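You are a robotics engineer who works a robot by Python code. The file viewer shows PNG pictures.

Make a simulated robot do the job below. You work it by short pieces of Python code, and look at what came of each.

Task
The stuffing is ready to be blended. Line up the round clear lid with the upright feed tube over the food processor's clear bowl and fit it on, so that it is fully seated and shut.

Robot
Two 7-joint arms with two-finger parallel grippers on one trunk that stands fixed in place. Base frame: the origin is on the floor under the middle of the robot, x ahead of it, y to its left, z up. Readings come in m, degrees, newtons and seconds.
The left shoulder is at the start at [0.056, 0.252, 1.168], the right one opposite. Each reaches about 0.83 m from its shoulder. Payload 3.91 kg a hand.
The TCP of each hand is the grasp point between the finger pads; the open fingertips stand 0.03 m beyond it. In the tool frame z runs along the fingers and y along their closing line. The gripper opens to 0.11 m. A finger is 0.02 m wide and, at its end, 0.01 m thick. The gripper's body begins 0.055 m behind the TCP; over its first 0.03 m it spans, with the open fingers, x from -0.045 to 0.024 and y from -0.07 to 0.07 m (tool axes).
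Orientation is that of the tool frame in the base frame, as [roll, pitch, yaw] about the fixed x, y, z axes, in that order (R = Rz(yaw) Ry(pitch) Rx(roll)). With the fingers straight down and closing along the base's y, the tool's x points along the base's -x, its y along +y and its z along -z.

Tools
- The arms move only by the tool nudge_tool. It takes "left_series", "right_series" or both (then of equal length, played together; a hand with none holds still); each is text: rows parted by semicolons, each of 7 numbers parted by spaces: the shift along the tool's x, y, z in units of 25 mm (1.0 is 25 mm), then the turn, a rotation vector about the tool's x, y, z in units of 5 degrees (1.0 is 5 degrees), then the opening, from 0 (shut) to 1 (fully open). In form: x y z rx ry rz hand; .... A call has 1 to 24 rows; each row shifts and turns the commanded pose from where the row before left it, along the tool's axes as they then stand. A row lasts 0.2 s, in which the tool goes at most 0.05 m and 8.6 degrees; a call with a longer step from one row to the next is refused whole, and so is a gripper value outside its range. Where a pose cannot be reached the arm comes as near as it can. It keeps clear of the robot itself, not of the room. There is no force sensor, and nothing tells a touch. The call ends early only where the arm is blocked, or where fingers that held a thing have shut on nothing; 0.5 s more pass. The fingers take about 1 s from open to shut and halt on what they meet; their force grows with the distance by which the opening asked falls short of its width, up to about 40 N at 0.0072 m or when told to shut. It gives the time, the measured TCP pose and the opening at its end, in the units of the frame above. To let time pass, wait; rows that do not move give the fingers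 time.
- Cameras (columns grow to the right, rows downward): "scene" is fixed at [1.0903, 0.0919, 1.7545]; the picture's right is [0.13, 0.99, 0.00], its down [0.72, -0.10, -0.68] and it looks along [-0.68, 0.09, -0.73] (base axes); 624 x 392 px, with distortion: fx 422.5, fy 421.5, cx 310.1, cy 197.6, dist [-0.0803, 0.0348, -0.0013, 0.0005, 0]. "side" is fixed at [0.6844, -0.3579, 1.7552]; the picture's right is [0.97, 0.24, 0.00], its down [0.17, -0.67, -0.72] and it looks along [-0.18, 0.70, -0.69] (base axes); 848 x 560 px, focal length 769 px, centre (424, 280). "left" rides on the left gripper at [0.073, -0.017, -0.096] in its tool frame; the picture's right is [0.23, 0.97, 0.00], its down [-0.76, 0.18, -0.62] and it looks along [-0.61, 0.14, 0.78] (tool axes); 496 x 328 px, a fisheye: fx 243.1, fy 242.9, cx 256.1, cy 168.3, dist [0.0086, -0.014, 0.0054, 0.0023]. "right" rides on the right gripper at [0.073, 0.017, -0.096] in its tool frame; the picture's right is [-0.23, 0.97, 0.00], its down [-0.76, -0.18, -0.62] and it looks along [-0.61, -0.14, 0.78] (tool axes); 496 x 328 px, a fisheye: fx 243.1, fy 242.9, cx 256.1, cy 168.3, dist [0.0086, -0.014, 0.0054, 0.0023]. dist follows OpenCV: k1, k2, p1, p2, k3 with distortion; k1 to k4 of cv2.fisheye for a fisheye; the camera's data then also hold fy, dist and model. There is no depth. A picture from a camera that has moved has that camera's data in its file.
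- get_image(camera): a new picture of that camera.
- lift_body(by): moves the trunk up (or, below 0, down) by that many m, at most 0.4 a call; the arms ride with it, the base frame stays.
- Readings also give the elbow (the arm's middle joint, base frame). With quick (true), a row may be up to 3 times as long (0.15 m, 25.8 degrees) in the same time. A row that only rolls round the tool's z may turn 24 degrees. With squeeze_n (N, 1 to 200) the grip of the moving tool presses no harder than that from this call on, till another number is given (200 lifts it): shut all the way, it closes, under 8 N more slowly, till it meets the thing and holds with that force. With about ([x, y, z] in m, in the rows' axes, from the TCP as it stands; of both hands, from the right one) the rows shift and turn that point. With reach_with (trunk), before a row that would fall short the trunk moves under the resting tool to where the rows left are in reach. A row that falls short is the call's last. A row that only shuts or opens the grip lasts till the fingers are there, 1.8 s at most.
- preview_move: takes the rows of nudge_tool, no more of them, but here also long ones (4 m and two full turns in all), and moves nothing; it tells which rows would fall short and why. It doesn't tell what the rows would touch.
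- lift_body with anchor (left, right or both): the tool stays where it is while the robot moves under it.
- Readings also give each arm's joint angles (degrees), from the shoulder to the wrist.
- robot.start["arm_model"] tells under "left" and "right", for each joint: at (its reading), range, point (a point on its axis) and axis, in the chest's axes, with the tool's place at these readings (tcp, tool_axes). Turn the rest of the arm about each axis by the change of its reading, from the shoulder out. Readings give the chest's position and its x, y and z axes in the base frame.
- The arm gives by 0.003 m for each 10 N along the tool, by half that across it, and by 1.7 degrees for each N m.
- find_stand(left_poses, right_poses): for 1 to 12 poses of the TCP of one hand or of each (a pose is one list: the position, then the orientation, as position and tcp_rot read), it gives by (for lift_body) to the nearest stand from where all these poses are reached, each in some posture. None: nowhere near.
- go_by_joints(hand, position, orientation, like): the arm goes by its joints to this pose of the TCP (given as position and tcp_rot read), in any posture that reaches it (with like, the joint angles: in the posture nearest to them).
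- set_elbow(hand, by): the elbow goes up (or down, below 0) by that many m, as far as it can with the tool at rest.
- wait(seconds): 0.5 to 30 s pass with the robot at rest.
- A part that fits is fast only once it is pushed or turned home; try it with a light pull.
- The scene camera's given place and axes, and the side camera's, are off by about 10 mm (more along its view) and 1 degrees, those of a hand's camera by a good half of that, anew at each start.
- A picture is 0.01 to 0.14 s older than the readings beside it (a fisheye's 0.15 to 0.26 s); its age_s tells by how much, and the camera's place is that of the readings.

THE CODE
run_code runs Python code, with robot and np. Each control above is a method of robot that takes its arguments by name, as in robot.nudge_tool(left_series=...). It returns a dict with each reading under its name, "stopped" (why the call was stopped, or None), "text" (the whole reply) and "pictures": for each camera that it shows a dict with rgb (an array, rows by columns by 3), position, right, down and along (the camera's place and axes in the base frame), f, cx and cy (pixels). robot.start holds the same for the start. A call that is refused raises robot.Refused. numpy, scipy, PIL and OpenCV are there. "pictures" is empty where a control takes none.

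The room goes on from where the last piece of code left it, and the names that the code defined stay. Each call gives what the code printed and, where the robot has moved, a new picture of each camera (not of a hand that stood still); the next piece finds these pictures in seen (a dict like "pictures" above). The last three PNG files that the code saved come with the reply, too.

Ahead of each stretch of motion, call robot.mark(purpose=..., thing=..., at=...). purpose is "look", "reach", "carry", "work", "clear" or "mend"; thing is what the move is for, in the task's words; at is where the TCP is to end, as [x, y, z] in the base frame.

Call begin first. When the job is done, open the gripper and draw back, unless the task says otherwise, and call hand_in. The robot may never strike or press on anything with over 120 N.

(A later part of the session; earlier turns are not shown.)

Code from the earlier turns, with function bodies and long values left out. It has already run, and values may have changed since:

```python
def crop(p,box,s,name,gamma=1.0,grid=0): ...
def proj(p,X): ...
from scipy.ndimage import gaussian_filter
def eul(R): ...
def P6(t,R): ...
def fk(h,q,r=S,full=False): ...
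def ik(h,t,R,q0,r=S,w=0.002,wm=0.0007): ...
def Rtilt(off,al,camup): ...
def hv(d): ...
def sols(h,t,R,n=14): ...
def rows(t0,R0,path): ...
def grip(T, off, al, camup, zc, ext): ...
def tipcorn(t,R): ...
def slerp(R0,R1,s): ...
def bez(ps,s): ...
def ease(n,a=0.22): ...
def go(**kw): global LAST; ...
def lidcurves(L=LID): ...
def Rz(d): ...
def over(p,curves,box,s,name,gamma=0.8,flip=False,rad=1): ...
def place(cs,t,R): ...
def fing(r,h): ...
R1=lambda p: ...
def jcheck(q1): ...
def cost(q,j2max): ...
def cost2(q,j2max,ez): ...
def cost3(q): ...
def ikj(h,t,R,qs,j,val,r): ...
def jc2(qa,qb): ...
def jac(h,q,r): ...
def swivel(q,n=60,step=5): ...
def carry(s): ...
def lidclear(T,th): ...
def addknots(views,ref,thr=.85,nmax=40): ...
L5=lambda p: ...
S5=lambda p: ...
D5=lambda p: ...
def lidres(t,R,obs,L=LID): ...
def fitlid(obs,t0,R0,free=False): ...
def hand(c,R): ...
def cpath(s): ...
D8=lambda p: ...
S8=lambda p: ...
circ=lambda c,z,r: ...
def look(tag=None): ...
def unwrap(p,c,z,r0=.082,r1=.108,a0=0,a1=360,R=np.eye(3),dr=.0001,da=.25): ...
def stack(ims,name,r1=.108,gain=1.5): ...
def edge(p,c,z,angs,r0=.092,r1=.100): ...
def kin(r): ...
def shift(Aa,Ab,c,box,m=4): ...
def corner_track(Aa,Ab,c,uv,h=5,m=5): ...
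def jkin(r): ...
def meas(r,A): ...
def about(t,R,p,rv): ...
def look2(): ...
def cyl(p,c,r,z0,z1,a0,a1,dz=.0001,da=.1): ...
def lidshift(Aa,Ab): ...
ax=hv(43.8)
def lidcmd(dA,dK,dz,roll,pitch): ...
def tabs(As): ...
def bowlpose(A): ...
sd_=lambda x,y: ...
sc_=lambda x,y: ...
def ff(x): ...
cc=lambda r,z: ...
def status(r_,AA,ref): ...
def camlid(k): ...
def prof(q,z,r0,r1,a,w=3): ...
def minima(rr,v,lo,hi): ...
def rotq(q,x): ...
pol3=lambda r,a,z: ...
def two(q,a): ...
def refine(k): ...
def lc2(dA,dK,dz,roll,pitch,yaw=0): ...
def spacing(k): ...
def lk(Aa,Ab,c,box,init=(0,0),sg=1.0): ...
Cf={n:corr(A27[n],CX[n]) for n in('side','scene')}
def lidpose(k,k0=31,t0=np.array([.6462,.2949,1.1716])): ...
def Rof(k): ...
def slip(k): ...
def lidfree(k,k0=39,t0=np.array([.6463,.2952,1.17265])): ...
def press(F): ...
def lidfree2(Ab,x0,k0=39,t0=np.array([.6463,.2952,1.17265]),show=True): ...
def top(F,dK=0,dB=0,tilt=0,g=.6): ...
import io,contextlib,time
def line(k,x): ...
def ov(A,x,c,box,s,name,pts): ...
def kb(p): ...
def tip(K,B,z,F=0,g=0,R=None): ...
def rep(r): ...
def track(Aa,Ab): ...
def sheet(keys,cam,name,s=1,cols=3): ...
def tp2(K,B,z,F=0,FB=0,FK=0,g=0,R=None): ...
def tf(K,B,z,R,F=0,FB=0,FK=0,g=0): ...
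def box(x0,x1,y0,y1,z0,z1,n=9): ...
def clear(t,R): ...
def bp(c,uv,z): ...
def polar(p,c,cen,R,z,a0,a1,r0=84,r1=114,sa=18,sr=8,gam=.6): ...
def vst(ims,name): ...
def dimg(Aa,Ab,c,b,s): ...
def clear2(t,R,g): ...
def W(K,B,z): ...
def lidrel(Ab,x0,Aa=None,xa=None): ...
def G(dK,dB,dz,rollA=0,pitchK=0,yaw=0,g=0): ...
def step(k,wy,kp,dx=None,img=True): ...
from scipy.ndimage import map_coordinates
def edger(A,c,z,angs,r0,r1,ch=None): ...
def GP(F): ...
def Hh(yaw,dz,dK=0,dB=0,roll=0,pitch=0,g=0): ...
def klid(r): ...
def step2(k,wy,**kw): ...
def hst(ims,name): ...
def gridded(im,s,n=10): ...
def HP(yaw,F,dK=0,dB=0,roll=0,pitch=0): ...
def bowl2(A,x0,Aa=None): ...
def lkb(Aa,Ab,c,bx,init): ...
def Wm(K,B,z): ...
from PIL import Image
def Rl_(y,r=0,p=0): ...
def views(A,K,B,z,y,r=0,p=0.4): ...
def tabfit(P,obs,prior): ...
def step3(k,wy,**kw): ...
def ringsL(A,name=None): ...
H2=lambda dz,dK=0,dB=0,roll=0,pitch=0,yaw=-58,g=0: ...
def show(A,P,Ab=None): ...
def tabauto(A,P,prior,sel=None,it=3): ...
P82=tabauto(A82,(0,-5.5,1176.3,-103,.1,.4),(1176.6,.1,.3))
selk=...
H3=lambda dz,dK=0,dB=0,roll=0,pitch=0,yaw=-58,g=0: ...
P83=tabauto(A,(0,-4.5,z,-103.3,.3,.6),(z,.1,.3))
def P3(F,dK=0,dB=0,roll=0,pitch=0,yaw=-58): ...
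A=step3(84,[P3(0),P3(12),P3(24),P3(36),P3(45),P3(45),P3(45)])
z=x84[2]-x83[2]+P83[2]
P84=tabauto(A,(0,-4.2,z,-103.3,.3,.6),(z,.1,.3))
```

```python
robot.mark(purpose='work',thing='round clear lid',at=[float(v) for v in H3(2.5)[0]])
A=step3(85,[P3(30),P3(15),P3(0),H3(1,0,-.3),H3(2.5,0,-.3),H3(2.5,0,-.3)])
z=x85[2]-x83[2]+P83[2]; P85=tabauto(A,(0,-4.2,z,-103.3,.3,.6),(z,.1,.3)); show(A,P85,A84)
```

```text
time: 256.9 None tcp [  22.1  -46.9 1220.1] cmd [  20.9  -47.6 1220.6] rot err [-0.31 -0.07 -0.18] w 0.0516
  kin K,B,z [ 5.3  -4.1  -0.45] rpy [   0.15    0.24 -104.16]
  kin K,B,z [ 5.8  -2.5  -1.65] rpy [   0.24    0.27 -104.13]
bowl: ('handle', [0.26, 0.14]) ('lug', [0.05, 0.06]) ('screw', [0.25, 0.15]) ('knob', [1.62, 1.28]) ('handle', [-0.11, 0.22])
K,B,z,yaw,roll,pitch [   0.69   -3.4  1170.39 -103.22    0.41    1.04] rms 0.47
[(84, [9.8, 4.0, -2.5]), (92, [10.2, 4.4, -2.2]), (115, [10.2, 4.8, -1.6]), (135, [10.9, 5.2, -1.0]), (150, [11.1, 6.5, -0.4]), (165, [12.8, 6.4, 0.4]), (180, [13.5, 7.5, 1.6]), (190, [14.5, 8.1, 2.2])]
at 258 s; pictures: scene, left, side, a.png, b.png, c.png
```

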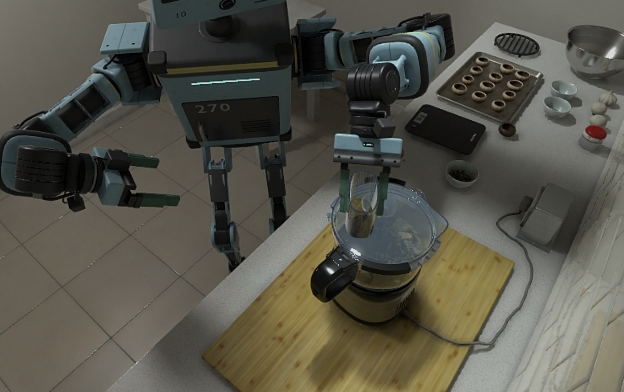

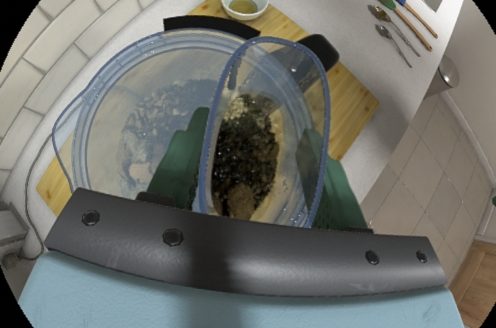

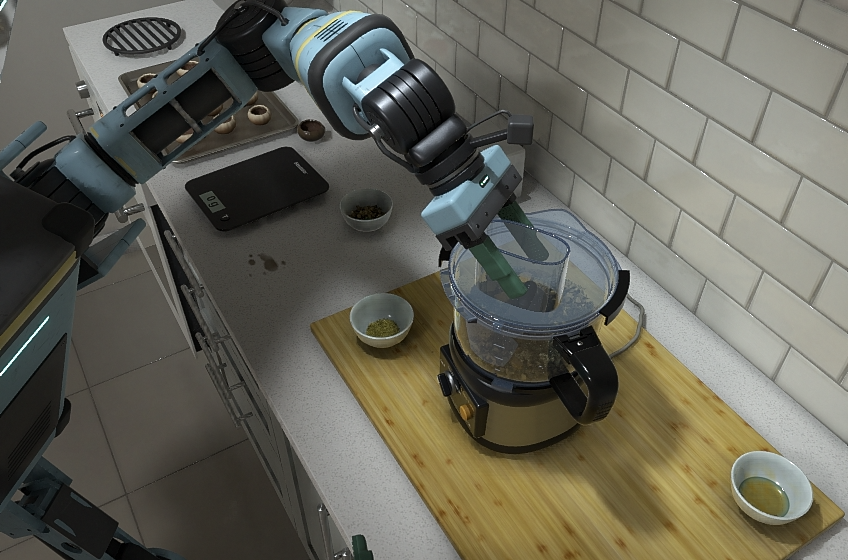

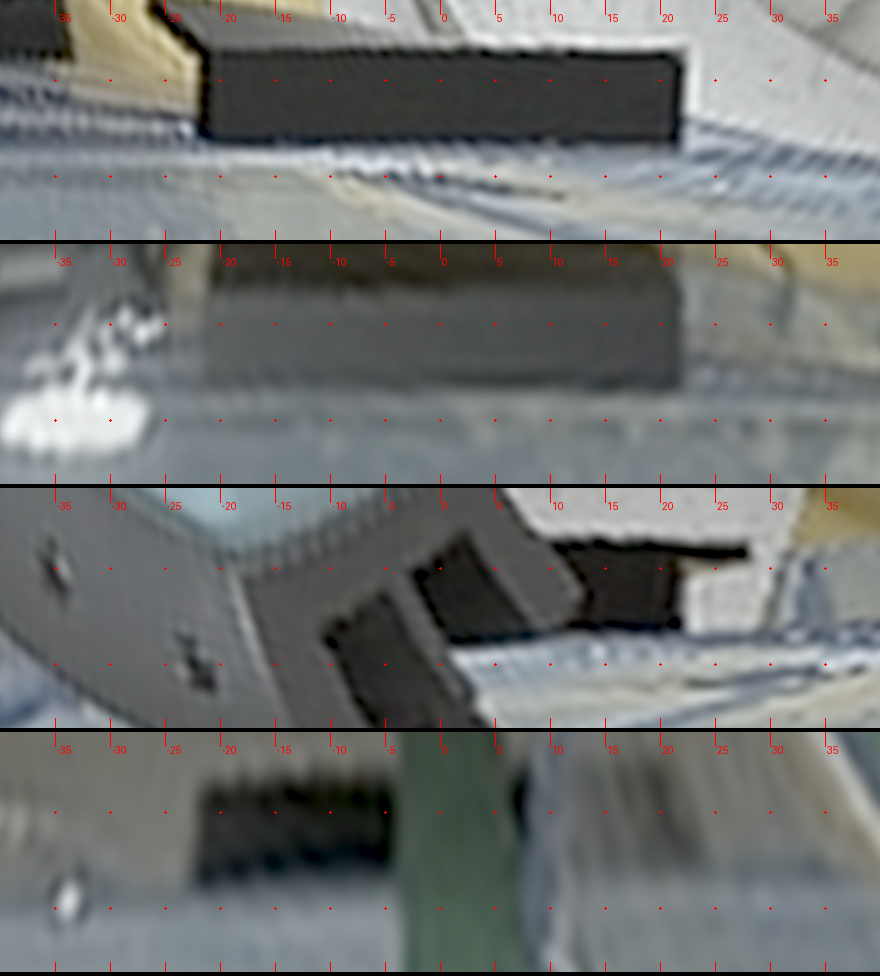

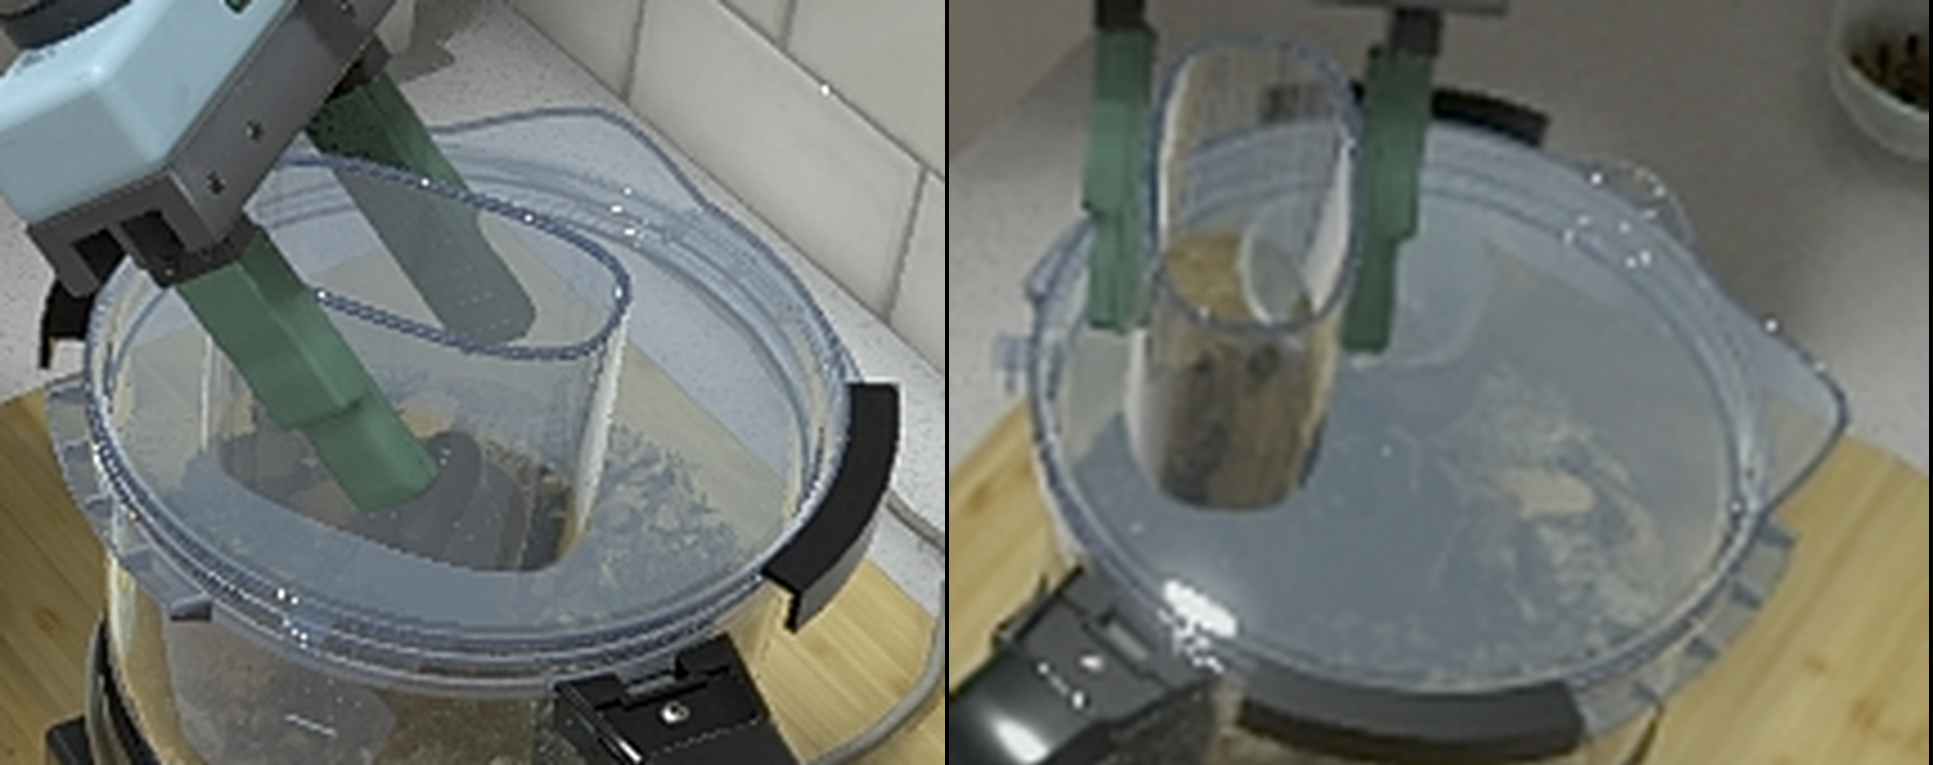

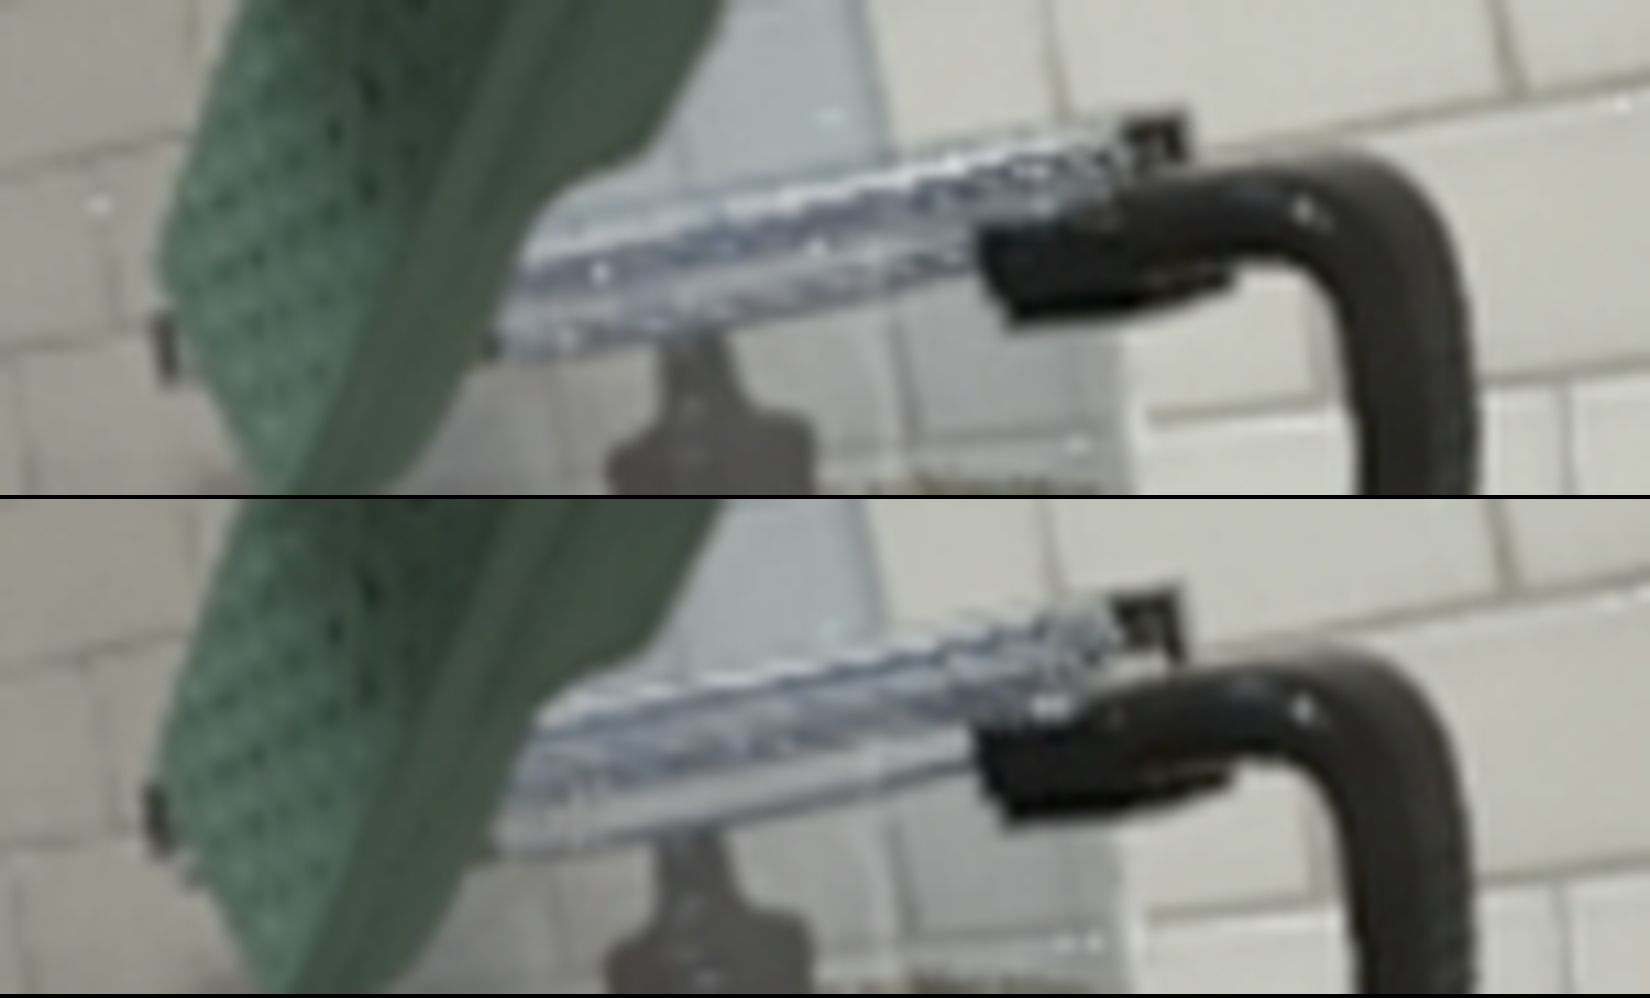

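```python
BX=(('handle','side',(578,400,618,428)),('htop','side',(585,330,620,365)),('lug','side',(489,374,517,394)),('dial','side',(436,368,462,400)),('btn','side',(456,400,478,424)),('foot','side',(490,438,560,458)),('board','side',(300,315,335,345)),('handle','scene',(308,278,330,304)),('foot','scene',(350,310,400,328)))
for a,b,n in((A83,A84,'83-84'),(A83,A85,'83-85'),(A81,A83,'81-83')):
    print(n,*[(m,np.round(lkb(a,b,c,bx,(0,0)),2).tolist()) for m,c,bx in BX])
def df(a,b,c,bx,s):
    d=gaussian_filter(b[c]['flt'].mean(2),.7)-gaussian_filter(a[c]['flt'].mean(2),.7); return Image.fromarray(np.clip(128+d*5,0,255).astype(np.uint8)).crop(bx).resize(((bx[2]-bx[0])*s,(bx[3]-bx[1])*s),Image.LANCZOS).convert('RGB')
hst([df(a,b,'side',(425,190,640,465),3) for a,b in((A82,A83),(A83,A84),(A83,A85))],'a.png')
for k in (81,82,83,84,85): print(globals()['r%d'%k]['text'][:900],'\n')
```

```text
83-84 ('handle', [-0.02, 0.01]) ('htop', [-0.04, 0.01]) ('lug', [0.02, -0.01]) ('dial', [-0.01, -0.02]) ('btn', [0.01, 0.03]) ('foot', [0.01, 0.01]) ('board', [0.01, 0.02]) ('handle', [-0.02, -0.03]) ('foot', [0.03, -0.0])
83-85 ('handle', [0.25, 0.16]) ('htop', [0.12, 0.04]) ('lug', [0.14, 0.23]) ('dial', [-0.0, -0.02]) ('btn', [0.02, 0.01]) ('foot', [-0.01, 0.01]) ('board', [-0.01, 0.0]) ('handle', [-0.13, 0.18]) ('foot', [0.02, -0.0])
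81-83 ('handle', [0.01, -0.02]) ('htop', [-0.03, -0.03]) ('lug', [0.04, 0.05]) ('dial', [-0.0, 0.02]) ('btn', [-0.03, -0.03]) ('foot', [0.04, -0.0]) ('board', [0.0, 0.01]) ('handle', [0.0, -0.01]) ('foot', [-0.01, 0.01])
time: 250.0
left_position: [0.6249, 0.2461, 1.2292]
left_tcp_rot: [179.7, -41.4, -13.4]
left_gripper_width: 0.0516
left_joint angles: [150.1, 44.8, -107.9, 90.9, -86.5, 62.8, 34.3]
left_elbow: [0.2646, 0.4661, 1.3115]
right_position: [0.5149, -0.13, 1.1921]
right_tcp_rot: [179.9, 55.2, -64.9]
right_gripper_width: 0.1084
right_joint angles: [109.5, 34.0, -58.3, 75.8, 132.1, -96.0, -60.3]
right_elbow: [0.3449, -0.4197, 1.1608]
left joints allow a turn about the tool's z of: [200.0, -140.0]
trunk travel left (down, up): [-0.429, 0.086]
chest position: [0.0379, 0.0003, 1.1774]
chest axes: [[0.9168, 0.0001, -0.3993], [0.0, 1.0, 0.0001], [0.3993, 0.0, 0.9168]] 

time: 251.3
left_position: [0.6247, 0.2458, 1.2263]
left_tcp_rot: [179.8, -41.4, -13.5]
left_gripper_width: 0.0516
left_joint angles: [149.7, 44.9, -107.9, 91.2, -86.8, 62.6, 34.4]
left_elbow: [0.2687, 0.4673, 1.3152]
right_position: [0.5145, -0.1303, 1.1919]
right_tcp_rot: [179.9, 55.2, -64.9]
right_gripper_width: 0.1084
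right_joint angles: [109.4, 34.0, -58.3, 75.8, 132.1, -95.9, -60.4]
right_elbow: [0.3449, -0.4197, 1.1608]
left joints allow a turn about the tool's z of: [200.0, -140.0]
trunk travel left (down, up): [-0.429, 0.086]
chest position: [0.0365, -0.0004, 1.1774]
chest axes: [[0.9171, 0.0002, -0.3987], [0.0, 1.0, 0.0004], [0.3987, -0.0004, 0.9171]] 

time: 253.1
left_position: [0.6261, 0.2475, 1.2201]
left_tcp_rot: [179.7, -41.4, -13.4]
left_gripper_width: 0.0516
left_joint angles: [150.3, 44.9, -109.5, 91.5, -86.6, 61.3, 34.6]
left_elbow: [0.2643, 0.4671, 1.3109]
right_position: [0.5149, -0.1298, 1.1922]
right_tcp_rot: [179.9, 55.2, -64.9]
right_gripper_width: 0.1084
right_joint angles: [109.5, 34.0, -58.3, 75.8, 132.1, -96.0, -60.3]
right_elbow: [0.3449, -0.4197, 1.1608]
left joints allow a turn about the tool's z of: [200.0, -140.0]
trunk travel left (down, up): [-0.429, 0.086]
chest position: [0.037, -0.0001, 1.1768]
chest axes: [[0.9166, 0.0, -0.3997], [0.0, 1.0, -0.0001], [0.3997, 0.0001, 0.9166]] 

time: 254.5
left_position: [0.6269, 0.2472, 1.2161]
left_tcp_rot: [-179.8, -41.7, -13.7]
left_gripper_width: 0.0516
left_joint angles: [149.7, 45.2, -109.5, 92.1, -87.8, 60.8, 35.1]
left_elbow: [0.2653, 0.469, 1.3123]
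right_position: [0.5147, -0.1306, 1.1918]
right_tcp_rot: [179.9, 55.2, -64.9]
right_gripper_width: 0.1084
right_joint angles: [109.4, 34.0, -58.3, 75.8, 132.1, -96.0, -60.3]
right_elbow: [0.3449, -0.4197, 1.1608]
left joints allow a turn about the tool's z of: [200.0, -130.0]
trunk travel left (down, up): [-0.429, 0.086]
chest position: [0.0361, -0.0004, 1.1766]
chest axes: [[0.9172, 0.0001, -0.3985], [0.0, 1.0, 0.0003], [0.3985, -0.0003, 0.9172]] 

time: 256.9
left_position: [0.6278, 0.2468, 1.2201]
left_tcp_rot: [179.6, -41.4, -13.3]
left_gripper_width: 0.0516
left_joint angles: [149.9, 45.0, -108.9, 91.4, -86.9, 61.5, 34.6]
left_elbow: [0.2673, 0.4687, 1.3124]
right_position: [0.5139, -0.1295, 1.1919]
right_tcp_rot: [179.8, 55.2, -64.9]
right_gripper_width: 0.1084
right_joint angles: [109.5, 34.0, -58.3, 75.8, 132.1, -96.0, -60.3]
right_elbow: [0.3449, -0.4197, 1.1608]
left joints allow a turn about the tool's z of: [200.0, -140.0]
trunk travel left (down, up): [-0.429, 0.086]
chest position: [0.038, -0.0001, 1.1775]
chest axes: [[0.9166, -0.0001, -0.3999], [0.0, 1.0, -0.0002], [0.3999, 0.0002, 0.9166]]
at 258 s; pictures: a.png
```

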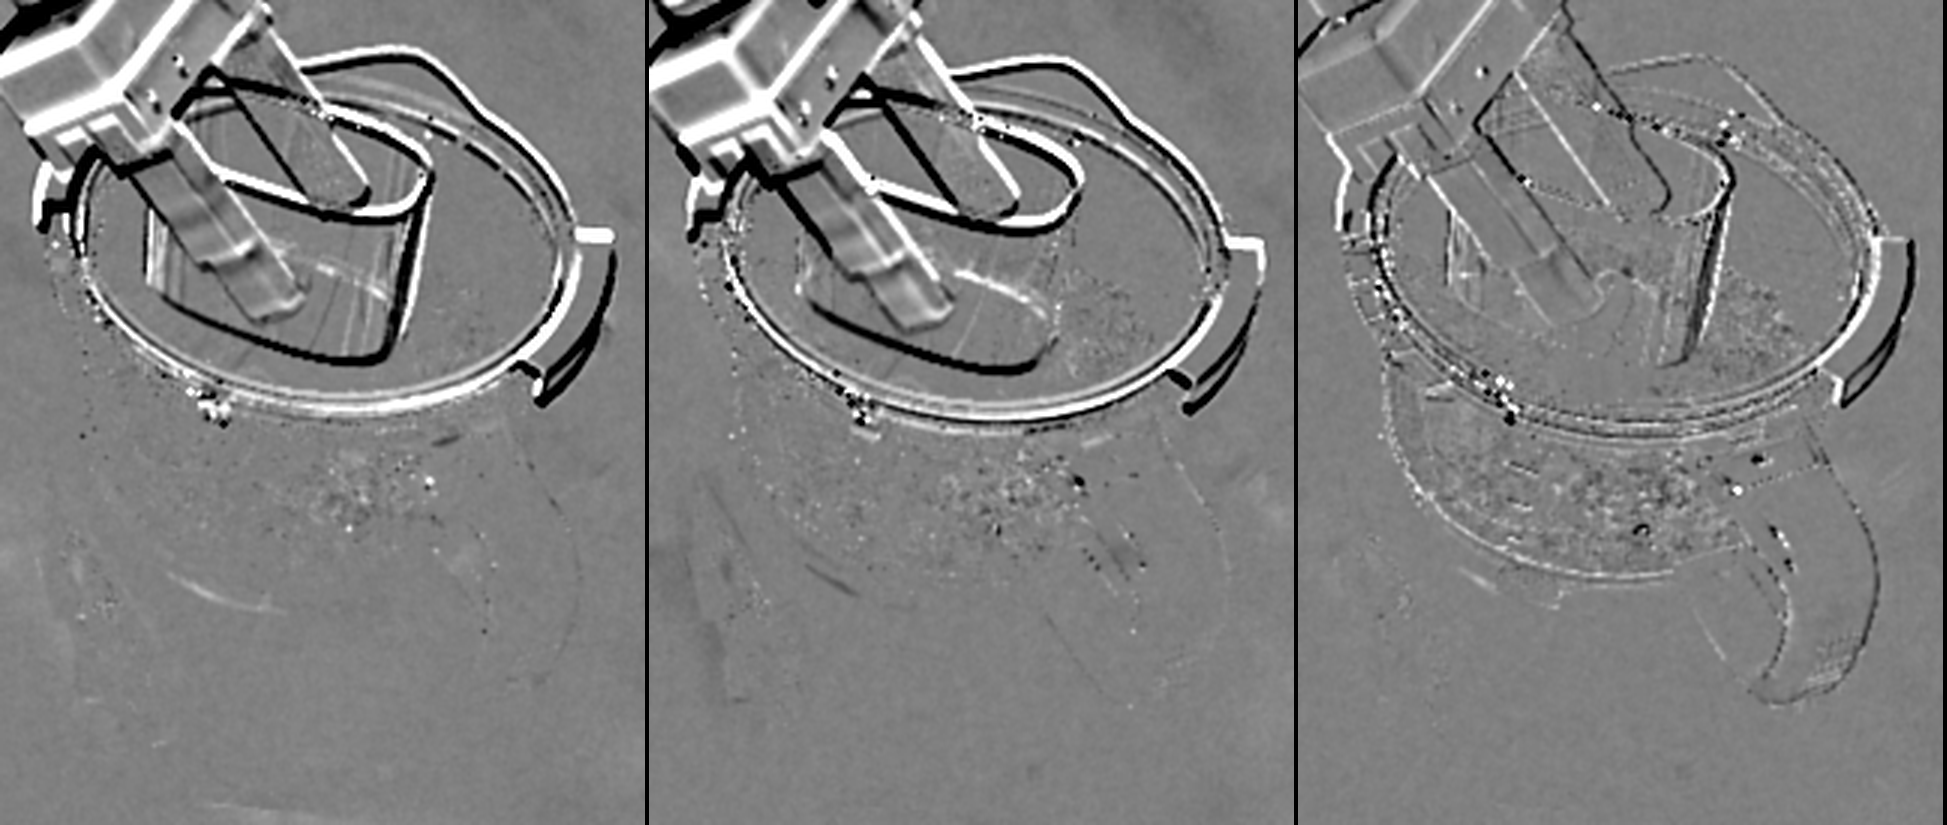

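```python
H4=lambda dz,dK=0,dB=0,roll=0,pitch=0,yaw=-58,g=0:H3(dz,dK+.2,dB,roll,pitch,yaw,g)
robot.mark(purpose='mend',thing='round clear lid',at=[float(v) for v in H4(10)[0]])
A=step3(86,[H3(6,0,-.2),H4(12),H4(22),H4(32),H4(36),H4(36),H4(30),H4(20),H4(13),H4(10),H4(10)])
z=x86[2]-x83[2]+P83[2]; P86=tabauto(A,(0,-4.2,z,-103.3,.3,.6),(z,.1,.3)); ringsL(A)
def bt(a,b): print(*[(m,np.round(lkb(a,b,c,bx,(0,0)),2).tolist()) for m,c,bx in BX])
bt(A83,A)
```

```text
time: 260.7 None tcp [  22.6  -47.6 1227.4] cmd [  21.1  -47.3 1228.1] rot err [-0.26 -0.19 -0.21] w 0.0516
  kin K,B,z [ 5.8  -4.7   6.95] rpy [   0.25    0.32 -104.19]
  kin K,B,z [ 6.2  -2.7   6.55] rpy [   0.29    0.25 -104.16]
bowl: ('handle', [0.28, 0.14]) ('lug', [0.04, 0.05]) ('screw', [0.26, 0.17]) ('knob', [1.72, 1.39]) ('handle', [-0.11, 0.22])
K,B,z,yaw,roll,pitch [   0.75   -2.94 1176.55 -103.38    0.44    0.7 ] rms 0.53
[(84, [4.4, -1.6, -6.5]), (92, [4.6, -1.6, -6.4]), (115, [12.4, 7.9, 4.9, -1.1, -5.1]), (135, [12.2, 5.4, -0.6, -5.1]), (150, [13.1, 6.8, 0.4, -4.4]), (165, [6.8, 1.2, -3.2]), (180, [7.6, 2.5, -2.0]), (190, [8.4, 3.6, -1.2])]
('handle', [0.27, 0.15]) ('htop', [0.12, 0.09]) ('lug', [0.12, 0.24]) ('dial', [-0.02, -0.06]) ('btn', [0.01, 0.01]) ('foot', [-0.01, 0.01]) ('board', [-0.01, 0.01]) ('handle', [-0.13, 0.17]) ('foot', [0.01, -0.0])
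at 261 s; pictures: scene, left, side
```

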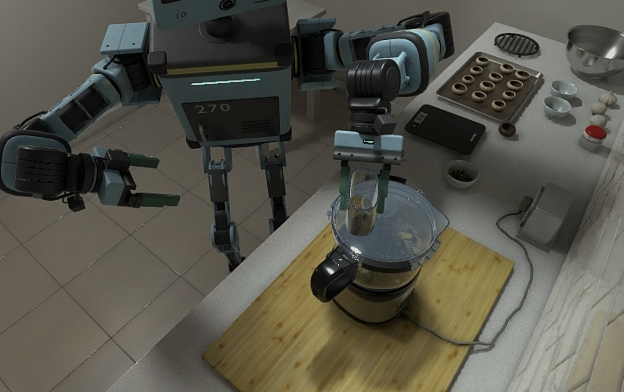

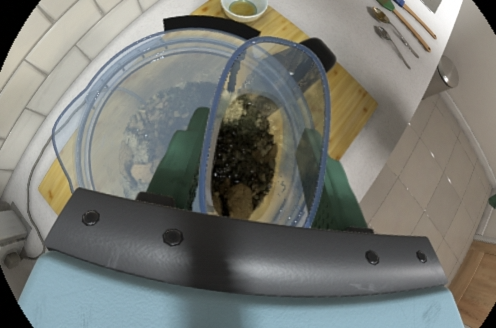

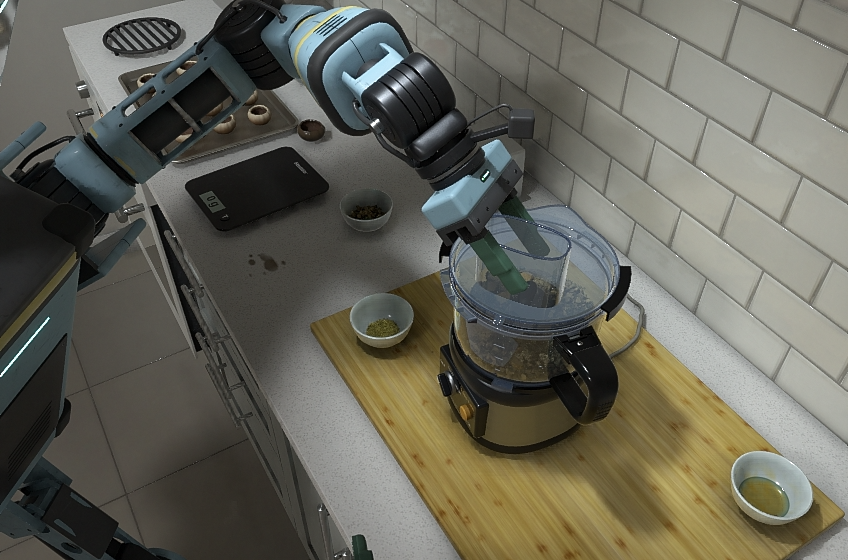

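```python
H5=lambda dz,dK=0,dB=0,roll=0,pitch=0,yaw=-58,g=0:H4(dz,dK-.6,dB,roll,pitch,yaw,g)
robot.mark(purpose='carry',thing='round clear lid',at=[float(v) for v in H5(-1)[0]])
def st(k,way):
    A=step3(k,way); z=globals()['x%d'%k][2]-x83[2]+P83[2]; P=tabauto(A,(0,-3.7,z,-103.3,.3,.6),(z,.1,.3)); globals()['P%d'%k]=P; ringsL(A); bt(A86,A); return A
A=st(87,[H5(9.7),H5(8),H5(5),H5(2),H5(0),H5(-1),H5(-1)])
```

```text
time: 262.3 None tcp [  20.5  -47.5 1222.9] cmd [  20.5  -47.3 1217.1] rot err [ 0.99 -1.63 -0.41] w 0.0516
  kin K,B,z [ 4.   -3.1   3.85] rpy [   1.35    1.88 -104.36]
  kin K,B,z [ 5.6  -1.3   1.95] rpy [   1.24    1.84 -104.23]
bowl: ('handle', [0.28, 0.14]) ('lug', [0.09, -0.01]) ('screw', [0.25, 0.15]) ('knob', [1.16, 1.07]) ('handle', [-0.09, 0.25])
K,B,z,yaw,roll,pitch [   0.13   -2.45 1173.94 -103.2     1.52    1.96] rms 0.69
[(84, [4.4, -1.5, -6.5]), (92, [4.6, -1.9, -6.8]), (115, [11.2, 5.0, -1.9, -7.0]), (135, [10.8, 5.2, -2.2, -6.6]), (150, [12.5, 6.5, -1.1, -5.8, -12.1]), (165, [6.8, 0.0, -4.8, -11.8]), (180, [7.6, 1.8, -3.2]), (190, [8.5, 2.8, -1.8])]
('handle', [0.0, 0.01]) ('htop', [-0.01, -0.07]) ('lug', [0.01, -0.09]) ('dial', [-0.0, 0.01]) ('btn', [0.0, 0.04]) ('foot', [0.0, -0.01]) ('board', [0.02, 0.01]) ('handle', [0.01, 0.03]) ('foot', [-0.0, 0.01])
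at 264 s; pictures: scene, left, side
```

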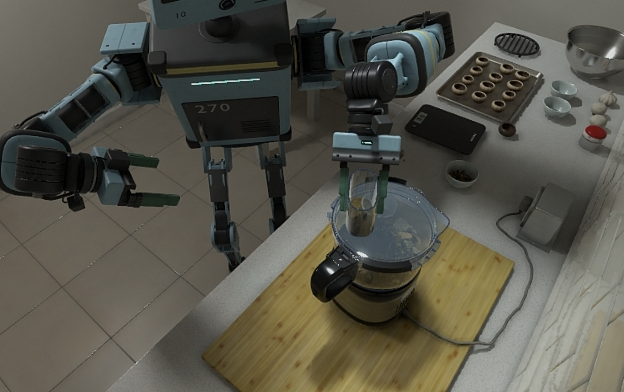

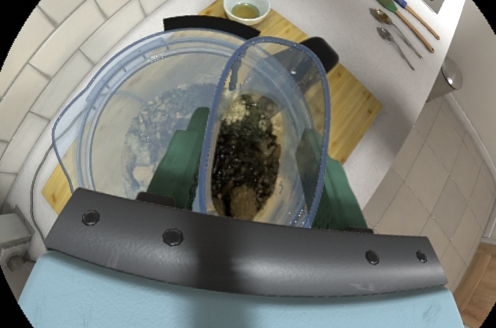

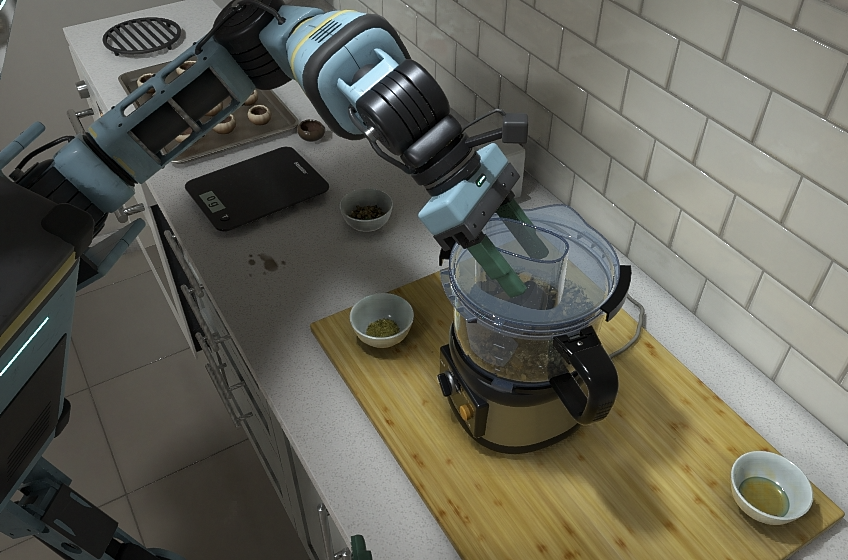

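```python
H6=lambda dz,dK=0,dB=0,roll=0,pitch=0,yaw=-58,g=0:H5(dz,dK,dB-1.1,roll,pitch,yaw,g)
robot.mark(purpose='mend',thing='round clear lid',at=[float(v) for v in H6(0)[0]])
A=st(88,[H5(3),H5(6.5,0,-.4),H6(8),H6(7.5),H6(5),H6(2),H6(0),H6(0)])
```

```text
time: 266.2 None tcp [  20.9  -47.2 1217.8] cmd [  20.5  -48.4 1218.1] rot err [-0.21 -0.3  -0.25] w 0.0516
  kin K,B,z [ 4.2  -4.3  -2.65] rpy [   0.35    0.4  -104.22]
  kin K,B,z [ 4.6  -3.4  -3.15] rpy [   0.29    0.34 -104.24]
bowl: ('handle', [0.25, 0.14]) ('lug', [0.05, 0.04]) ('screw', [0.22, 0.15]) ('knob', [0.99, 1.65]) ('handle', [-0.09, 0.19])
K,B,z,yaw,roll,pitch [  -0.54   -3.53 1167.09 -103.25    0.52    0.75] rms 0.57
[(84, [11.9, 4.2, -0.2]), (92, [12.1, 4.5, 0.0]), (115, [12.5, 5.0, 0.5]), (135, [13.0, 5.2, 0.9]), (150, [13.0, 5.9, 1.4, -4.0]), (165, [14.1, 6.5, 2.1]), (180, [15.0, 7.5, 2.8]), (190, [15.5, 8.1, 3.8])]
('handle', [-0.02, -0.01]) ('htop', [-0.04, -0.11]) ('lug', [0.01, -0.01]) ('dial', [0.02, 0.06]) ('btn', [-0.0, -0.01]) ('foot', [-0.04, 0.0]) ('board', [0.01, -0.0]) ('handle', [0.01, -0.03]) ('foot', [-0.01, 0.0])
at 267 s; pictures: scene, left, side
```

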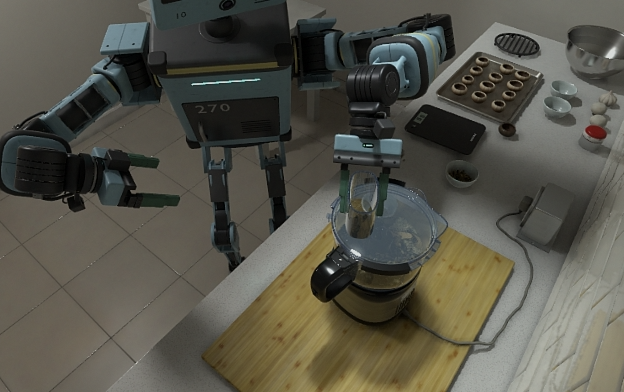

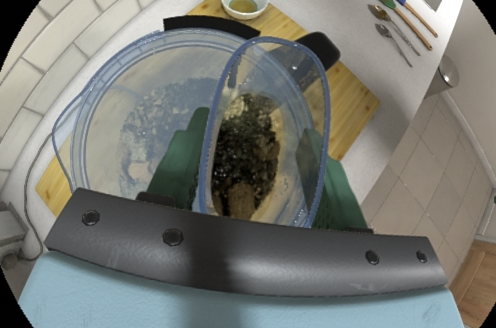

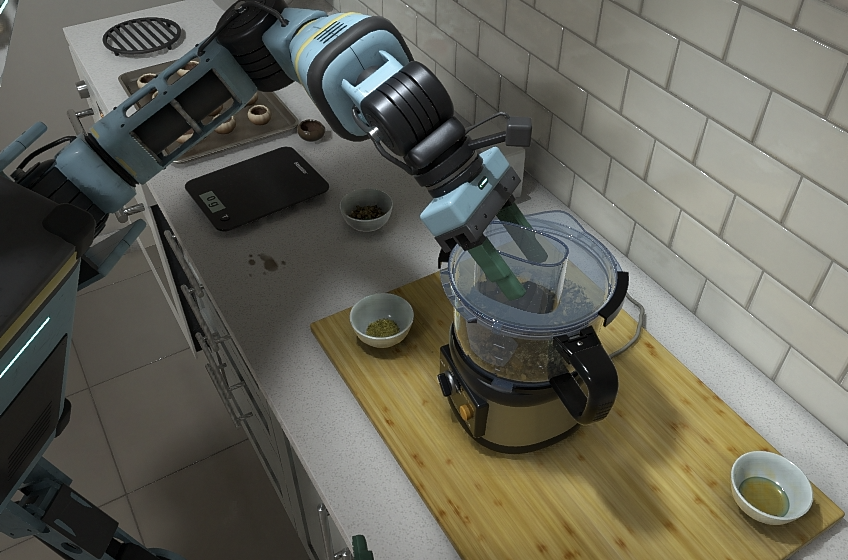

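```python
def P6_(F,dK=0,dB=0,roll=0,pitch=0,yaw=-58):
    t,R,g=H6(-1.2-.24*F,dK,dB,roll,pitch-.012*F,yaw); return (t+Rz(yaw)@ax*.03*F/1000,R,g)
robot.mark(purpose='work',thing='round clear lid',at=[float(v) for v in H6(.5)[0]])
A=st(89,[P6_(10),P6_(25),P6_(40),P6_(52),P6_(52),P6_(52),P6_(52),P6_(35),P6_(18),P6_(5),H6(0),H6(.5),H6(.5)])
hst([df(a,b,'side',(425,190,640,465),3) for a,b in((A88,A89),(A84,A89),(A84,A88))],'a.png')
```

```text
time: 269.6 None tcp [  21.1  -46.7 1217.2] cmd [  20.5  -48.4 1218.6] rot err [-0.31 -0.07 -0.48] w 0.0516
  kin K,B,z [ 4.5  -3.8  -3.35] rpy [   0.15    0.24 -104.46]
  kin K,B,z [ 5.   -3.2  -4.15] rpy [   0.2     0.32 -104.22]
bowl: ('handle', [0.34, -0.07]) ('lug', [-0.16, -0.28]) ('screw', [0.47, -0.03]) ('knob', [1.99, 2.74]) ('handle', [0.03, 0.07])
K,B,z,yaw,roll,pitch [   0.13   -2.89 1165.65 -103.3     0.29    0.66] rms 0.43
[(84, [12.6, 4.2, 0.4]), (92, [13.1, 4.6, 0.8]), (115, [13.2, 5.0, 0.8]), (135, [14.0, 5.4, 1.8]), (150, [13.9, 6.5, 2.4, -3.4, -14.2]), (165, [15.4, 6.8, 3.1]), (180, [7.8, 4.4]), (190, [8.4, 4.9])]
('handle', [0.07, -0.2]) ('htop', [0.19, -0.3]) ('lug', [-0.19, -0.25]) ('dial', [0.02, 0.05]) ('btn', [0.0, -0.01]) ('foot', [0.01, 0.01]) ('board', [0.02, -0.04]) ('handle', [0.14, -0.14]) ('foot', [-0.05, -0.0])
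at 271 s; pictures: scene, side, a.png
```

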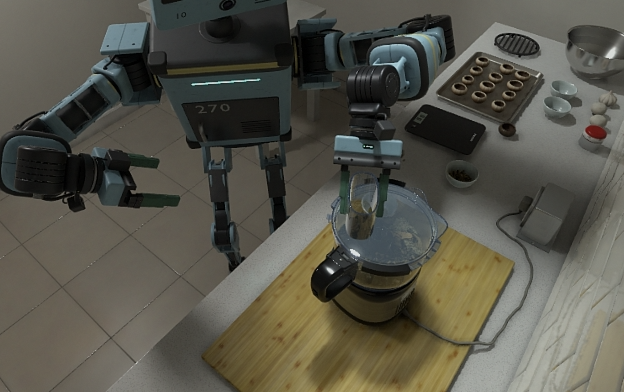

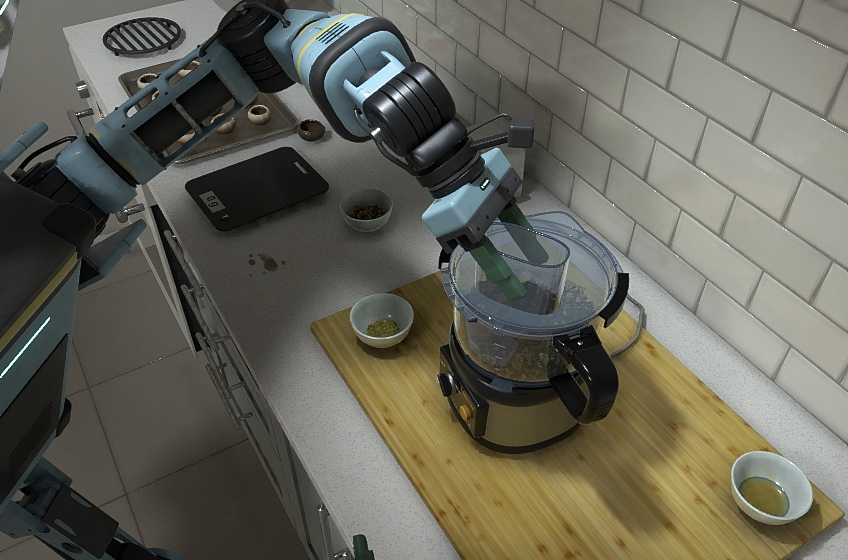

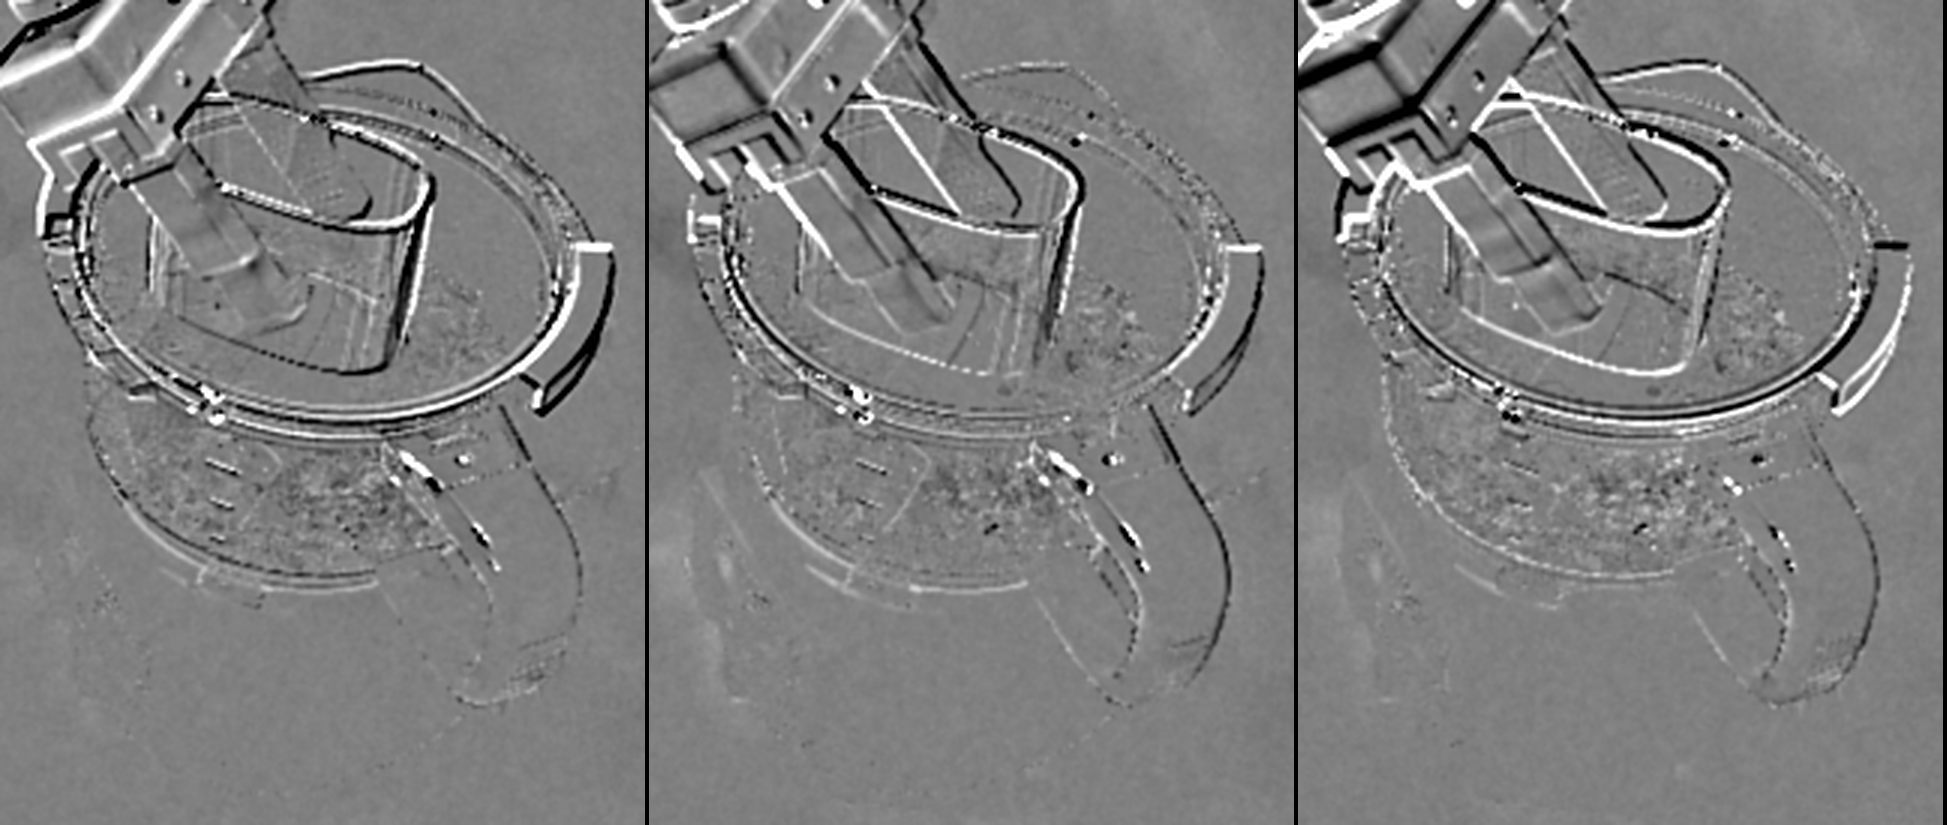

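```python
ks=[k for k in range(1,78) if 'A%d'%k in globals() and isinstance(globals()['A%d'%k],dict) and 'side' in globals()['A%d'%k] and 'flt' in globals()['A%d'%k]['side']]
print(ks)
A0_=globals()['A%d'%ks[0]]
B0=(('handle','side',(585,395,628,425)),('lug','side',(500,376,528,396)),('dial','side',(440,372,468,406)),('btn','side',(462,404,488,430)))
for k in ks[1::3]:
    print(k,*[(m,np.round(lkb(A0_,globals()['A%d'%k],c,bx,(0,0)),2).tolist()) for m,c,bx in B0])
hst([crop(a['side'],(425,190,640,465),3,None,.7) for a in (A0_,A77,A89)],'a.png')
```

```text
[1, 2, 3, 4, 5, 6, 7, 8, 9, 10, 11, 12, 13, 14, 15, 16, 17, 18, 19, 20, 21, 22, 23, 24, 25, 26, 27, 28, 29, 30, 31, 32, 33, 34, 35, 36, 37, 38, 39, 40, 41, 42, 43, 44, 45, 46, 47, 48, 49, 50, 51, 52, 53, 54, 55, 56, 57, 58, 59, 60, 61, 62, 63, 64, 65, 66, 67, 68, 69, 70, 71, 72, 73, 74, 75, 76, 77]
2 ('handle', [0.02, 0.0]) ('lug', [-0.0, -0.01]) ('dial', [-0.01, -0.01]) ('btn', [-0.0, -0.01])
5 ('handle', [-0.08, -0.02]) ('lug', [0.01, 0.01]) ('dial', [-0.01, 0.11]) ('btn', [0.12, -1.21])
8 ('handle', [-0.04, 0.26]) ('lug', [0.34, -0.39]) ('dial', [0.26, 0.51]) ('btn', [0.12, 0.36])
11 ('handle', [-0.34, -0.32]) ('lug', [0.39, -0.61]) ('dial', [0.25, 0.55]) ('btn', [0.08, 0.35])
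14 ('handle', [-0.74, 0.29]) ('lug', [-0.27, -0.7]) ('dial', [0.2, 0.45]) ('btn', [0.07, 0.35])
17 ('handle', [-1.31, 0.26]) ('lug', [-0.64, -0.78]) ('dial', [0.2, 0.49]) ('btn', [0.05, 0.35])
20 ('handle', [-1.55, 0.39]) ('lug', [-1.22, -0.78]) ('dial', [0.2, 0.49]) ('btn', [-0.07, 0.31])
23 ('handle', [-1.91, 1.01]) ('lug', [-1.09, -0.47]) ('dial', [0.19, 0.51]) ('btn', [-0.07, 0.38])
26 ('handle', [-1.5, 0.87]) ('lug', [-0.57, -0.51]) ('dial', [0.22, 0.55]) ('btn', [-0.08, 0.36])
29 ('handle', [-0.87, 0.44]) ('lug', [-0.24, -0.88]) ('dial', [0.26, 0.45]) ('btn', [-0.02, 0.25])
32 ('handle', [-1.4, 0.4]) ('lug', [-0.4, -0.91]) ('dial', [0.28, 0.58]) ('btn', [-0.02, 0.3])
35 ('handle', [-0.48, 0.66]) ('lug', [0.17, -0.33]) ('dial', [0.26, 0.54]) ('btn', [-0.03, 0.29])
38 ('handle', [-0.59, 0.73]) ('lug', [0.01, -0.29]) ('dial', [0.25, 0.53]) ('btn', [-0.02, 0.32])
41 ('handle', [-0.91, 0.5]) ('lug', [-0.21, -0.53]) ('dial', [0.23, 0.51]) ('btn', [-0.05, 0.3])
44 ('handle', [-0.96, 0.54]) ('lug', [-0.4, -0.49]) ('dial', [0.24, 0.5]) ('btn', [-0.07, 0.27])
47 ('handle', [-1.26, 0.73]) ('lug', [-0.53, -0.46]) ('dial', [0.2, 0.44]) ('btn', [-0.08, 0.29])
50 ('handle', [-1.33, 0.73]) ('lug', [-0.68, -0.51]) ('dial', [0.19, 0.44]) ('btn', [-0.09, 0.31])
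53 ('handle', [-1.24, 0.72]) ('lug', [-0.58, -0.46]) ('dial', [0.21, 0.47]) ('btn', [-0.08, 0.33])
56 ('handle', [-1.38, 0.6]) ('lug', [-0.59, -0.44]) ('dial', [0.21, 0.44]) ('btn', [-0.13, 0.28])
59 ('handle', [-1.14, 0.46]) ('lug', [-0.16, -0.52]) ('dial', [0.29, 0.56]) ('btn', [-0.12, 0.22])
62 ('handle', [-0.73, 0.01]) ('lug', [-0.02, -0.17]) ('dial', [-0.06, -0.07]) ('btn', [-0.12, -0.13])
65 ('handle', [-1.03, 0.58]) ('lug', [-0.26, -0.52]) ('dial', [0.29, 0.58]) ('btn', [-0.03, 0.29])
68 ('handle', [-1.02, 0.57]) ('lug', [-0.31, -0.59]) ('dial', [0.26, 0.55]) ('btn', [-0.05, 0.28])
71 ('handle', [-1.08, 0.58]) ('lug', [-0.34, -0.63]) ('dial', [0.24, 0.51]) ('btn', [-0.03, 0.29])
74 ('handle', [-1.24, 0.5]) ('lug', [-0.35, -0.66]) ('dial', [0.22, 0.47]) ('btn', [-0.07, 0.29])
77 ('handle', [-1.08, 0.5]) ('lug', [-0.36, -0.67]) ('dial', [0.22, 0.47]) ('btn', [-0.06, 0.3])
at 271 s; pictures: a.png
```

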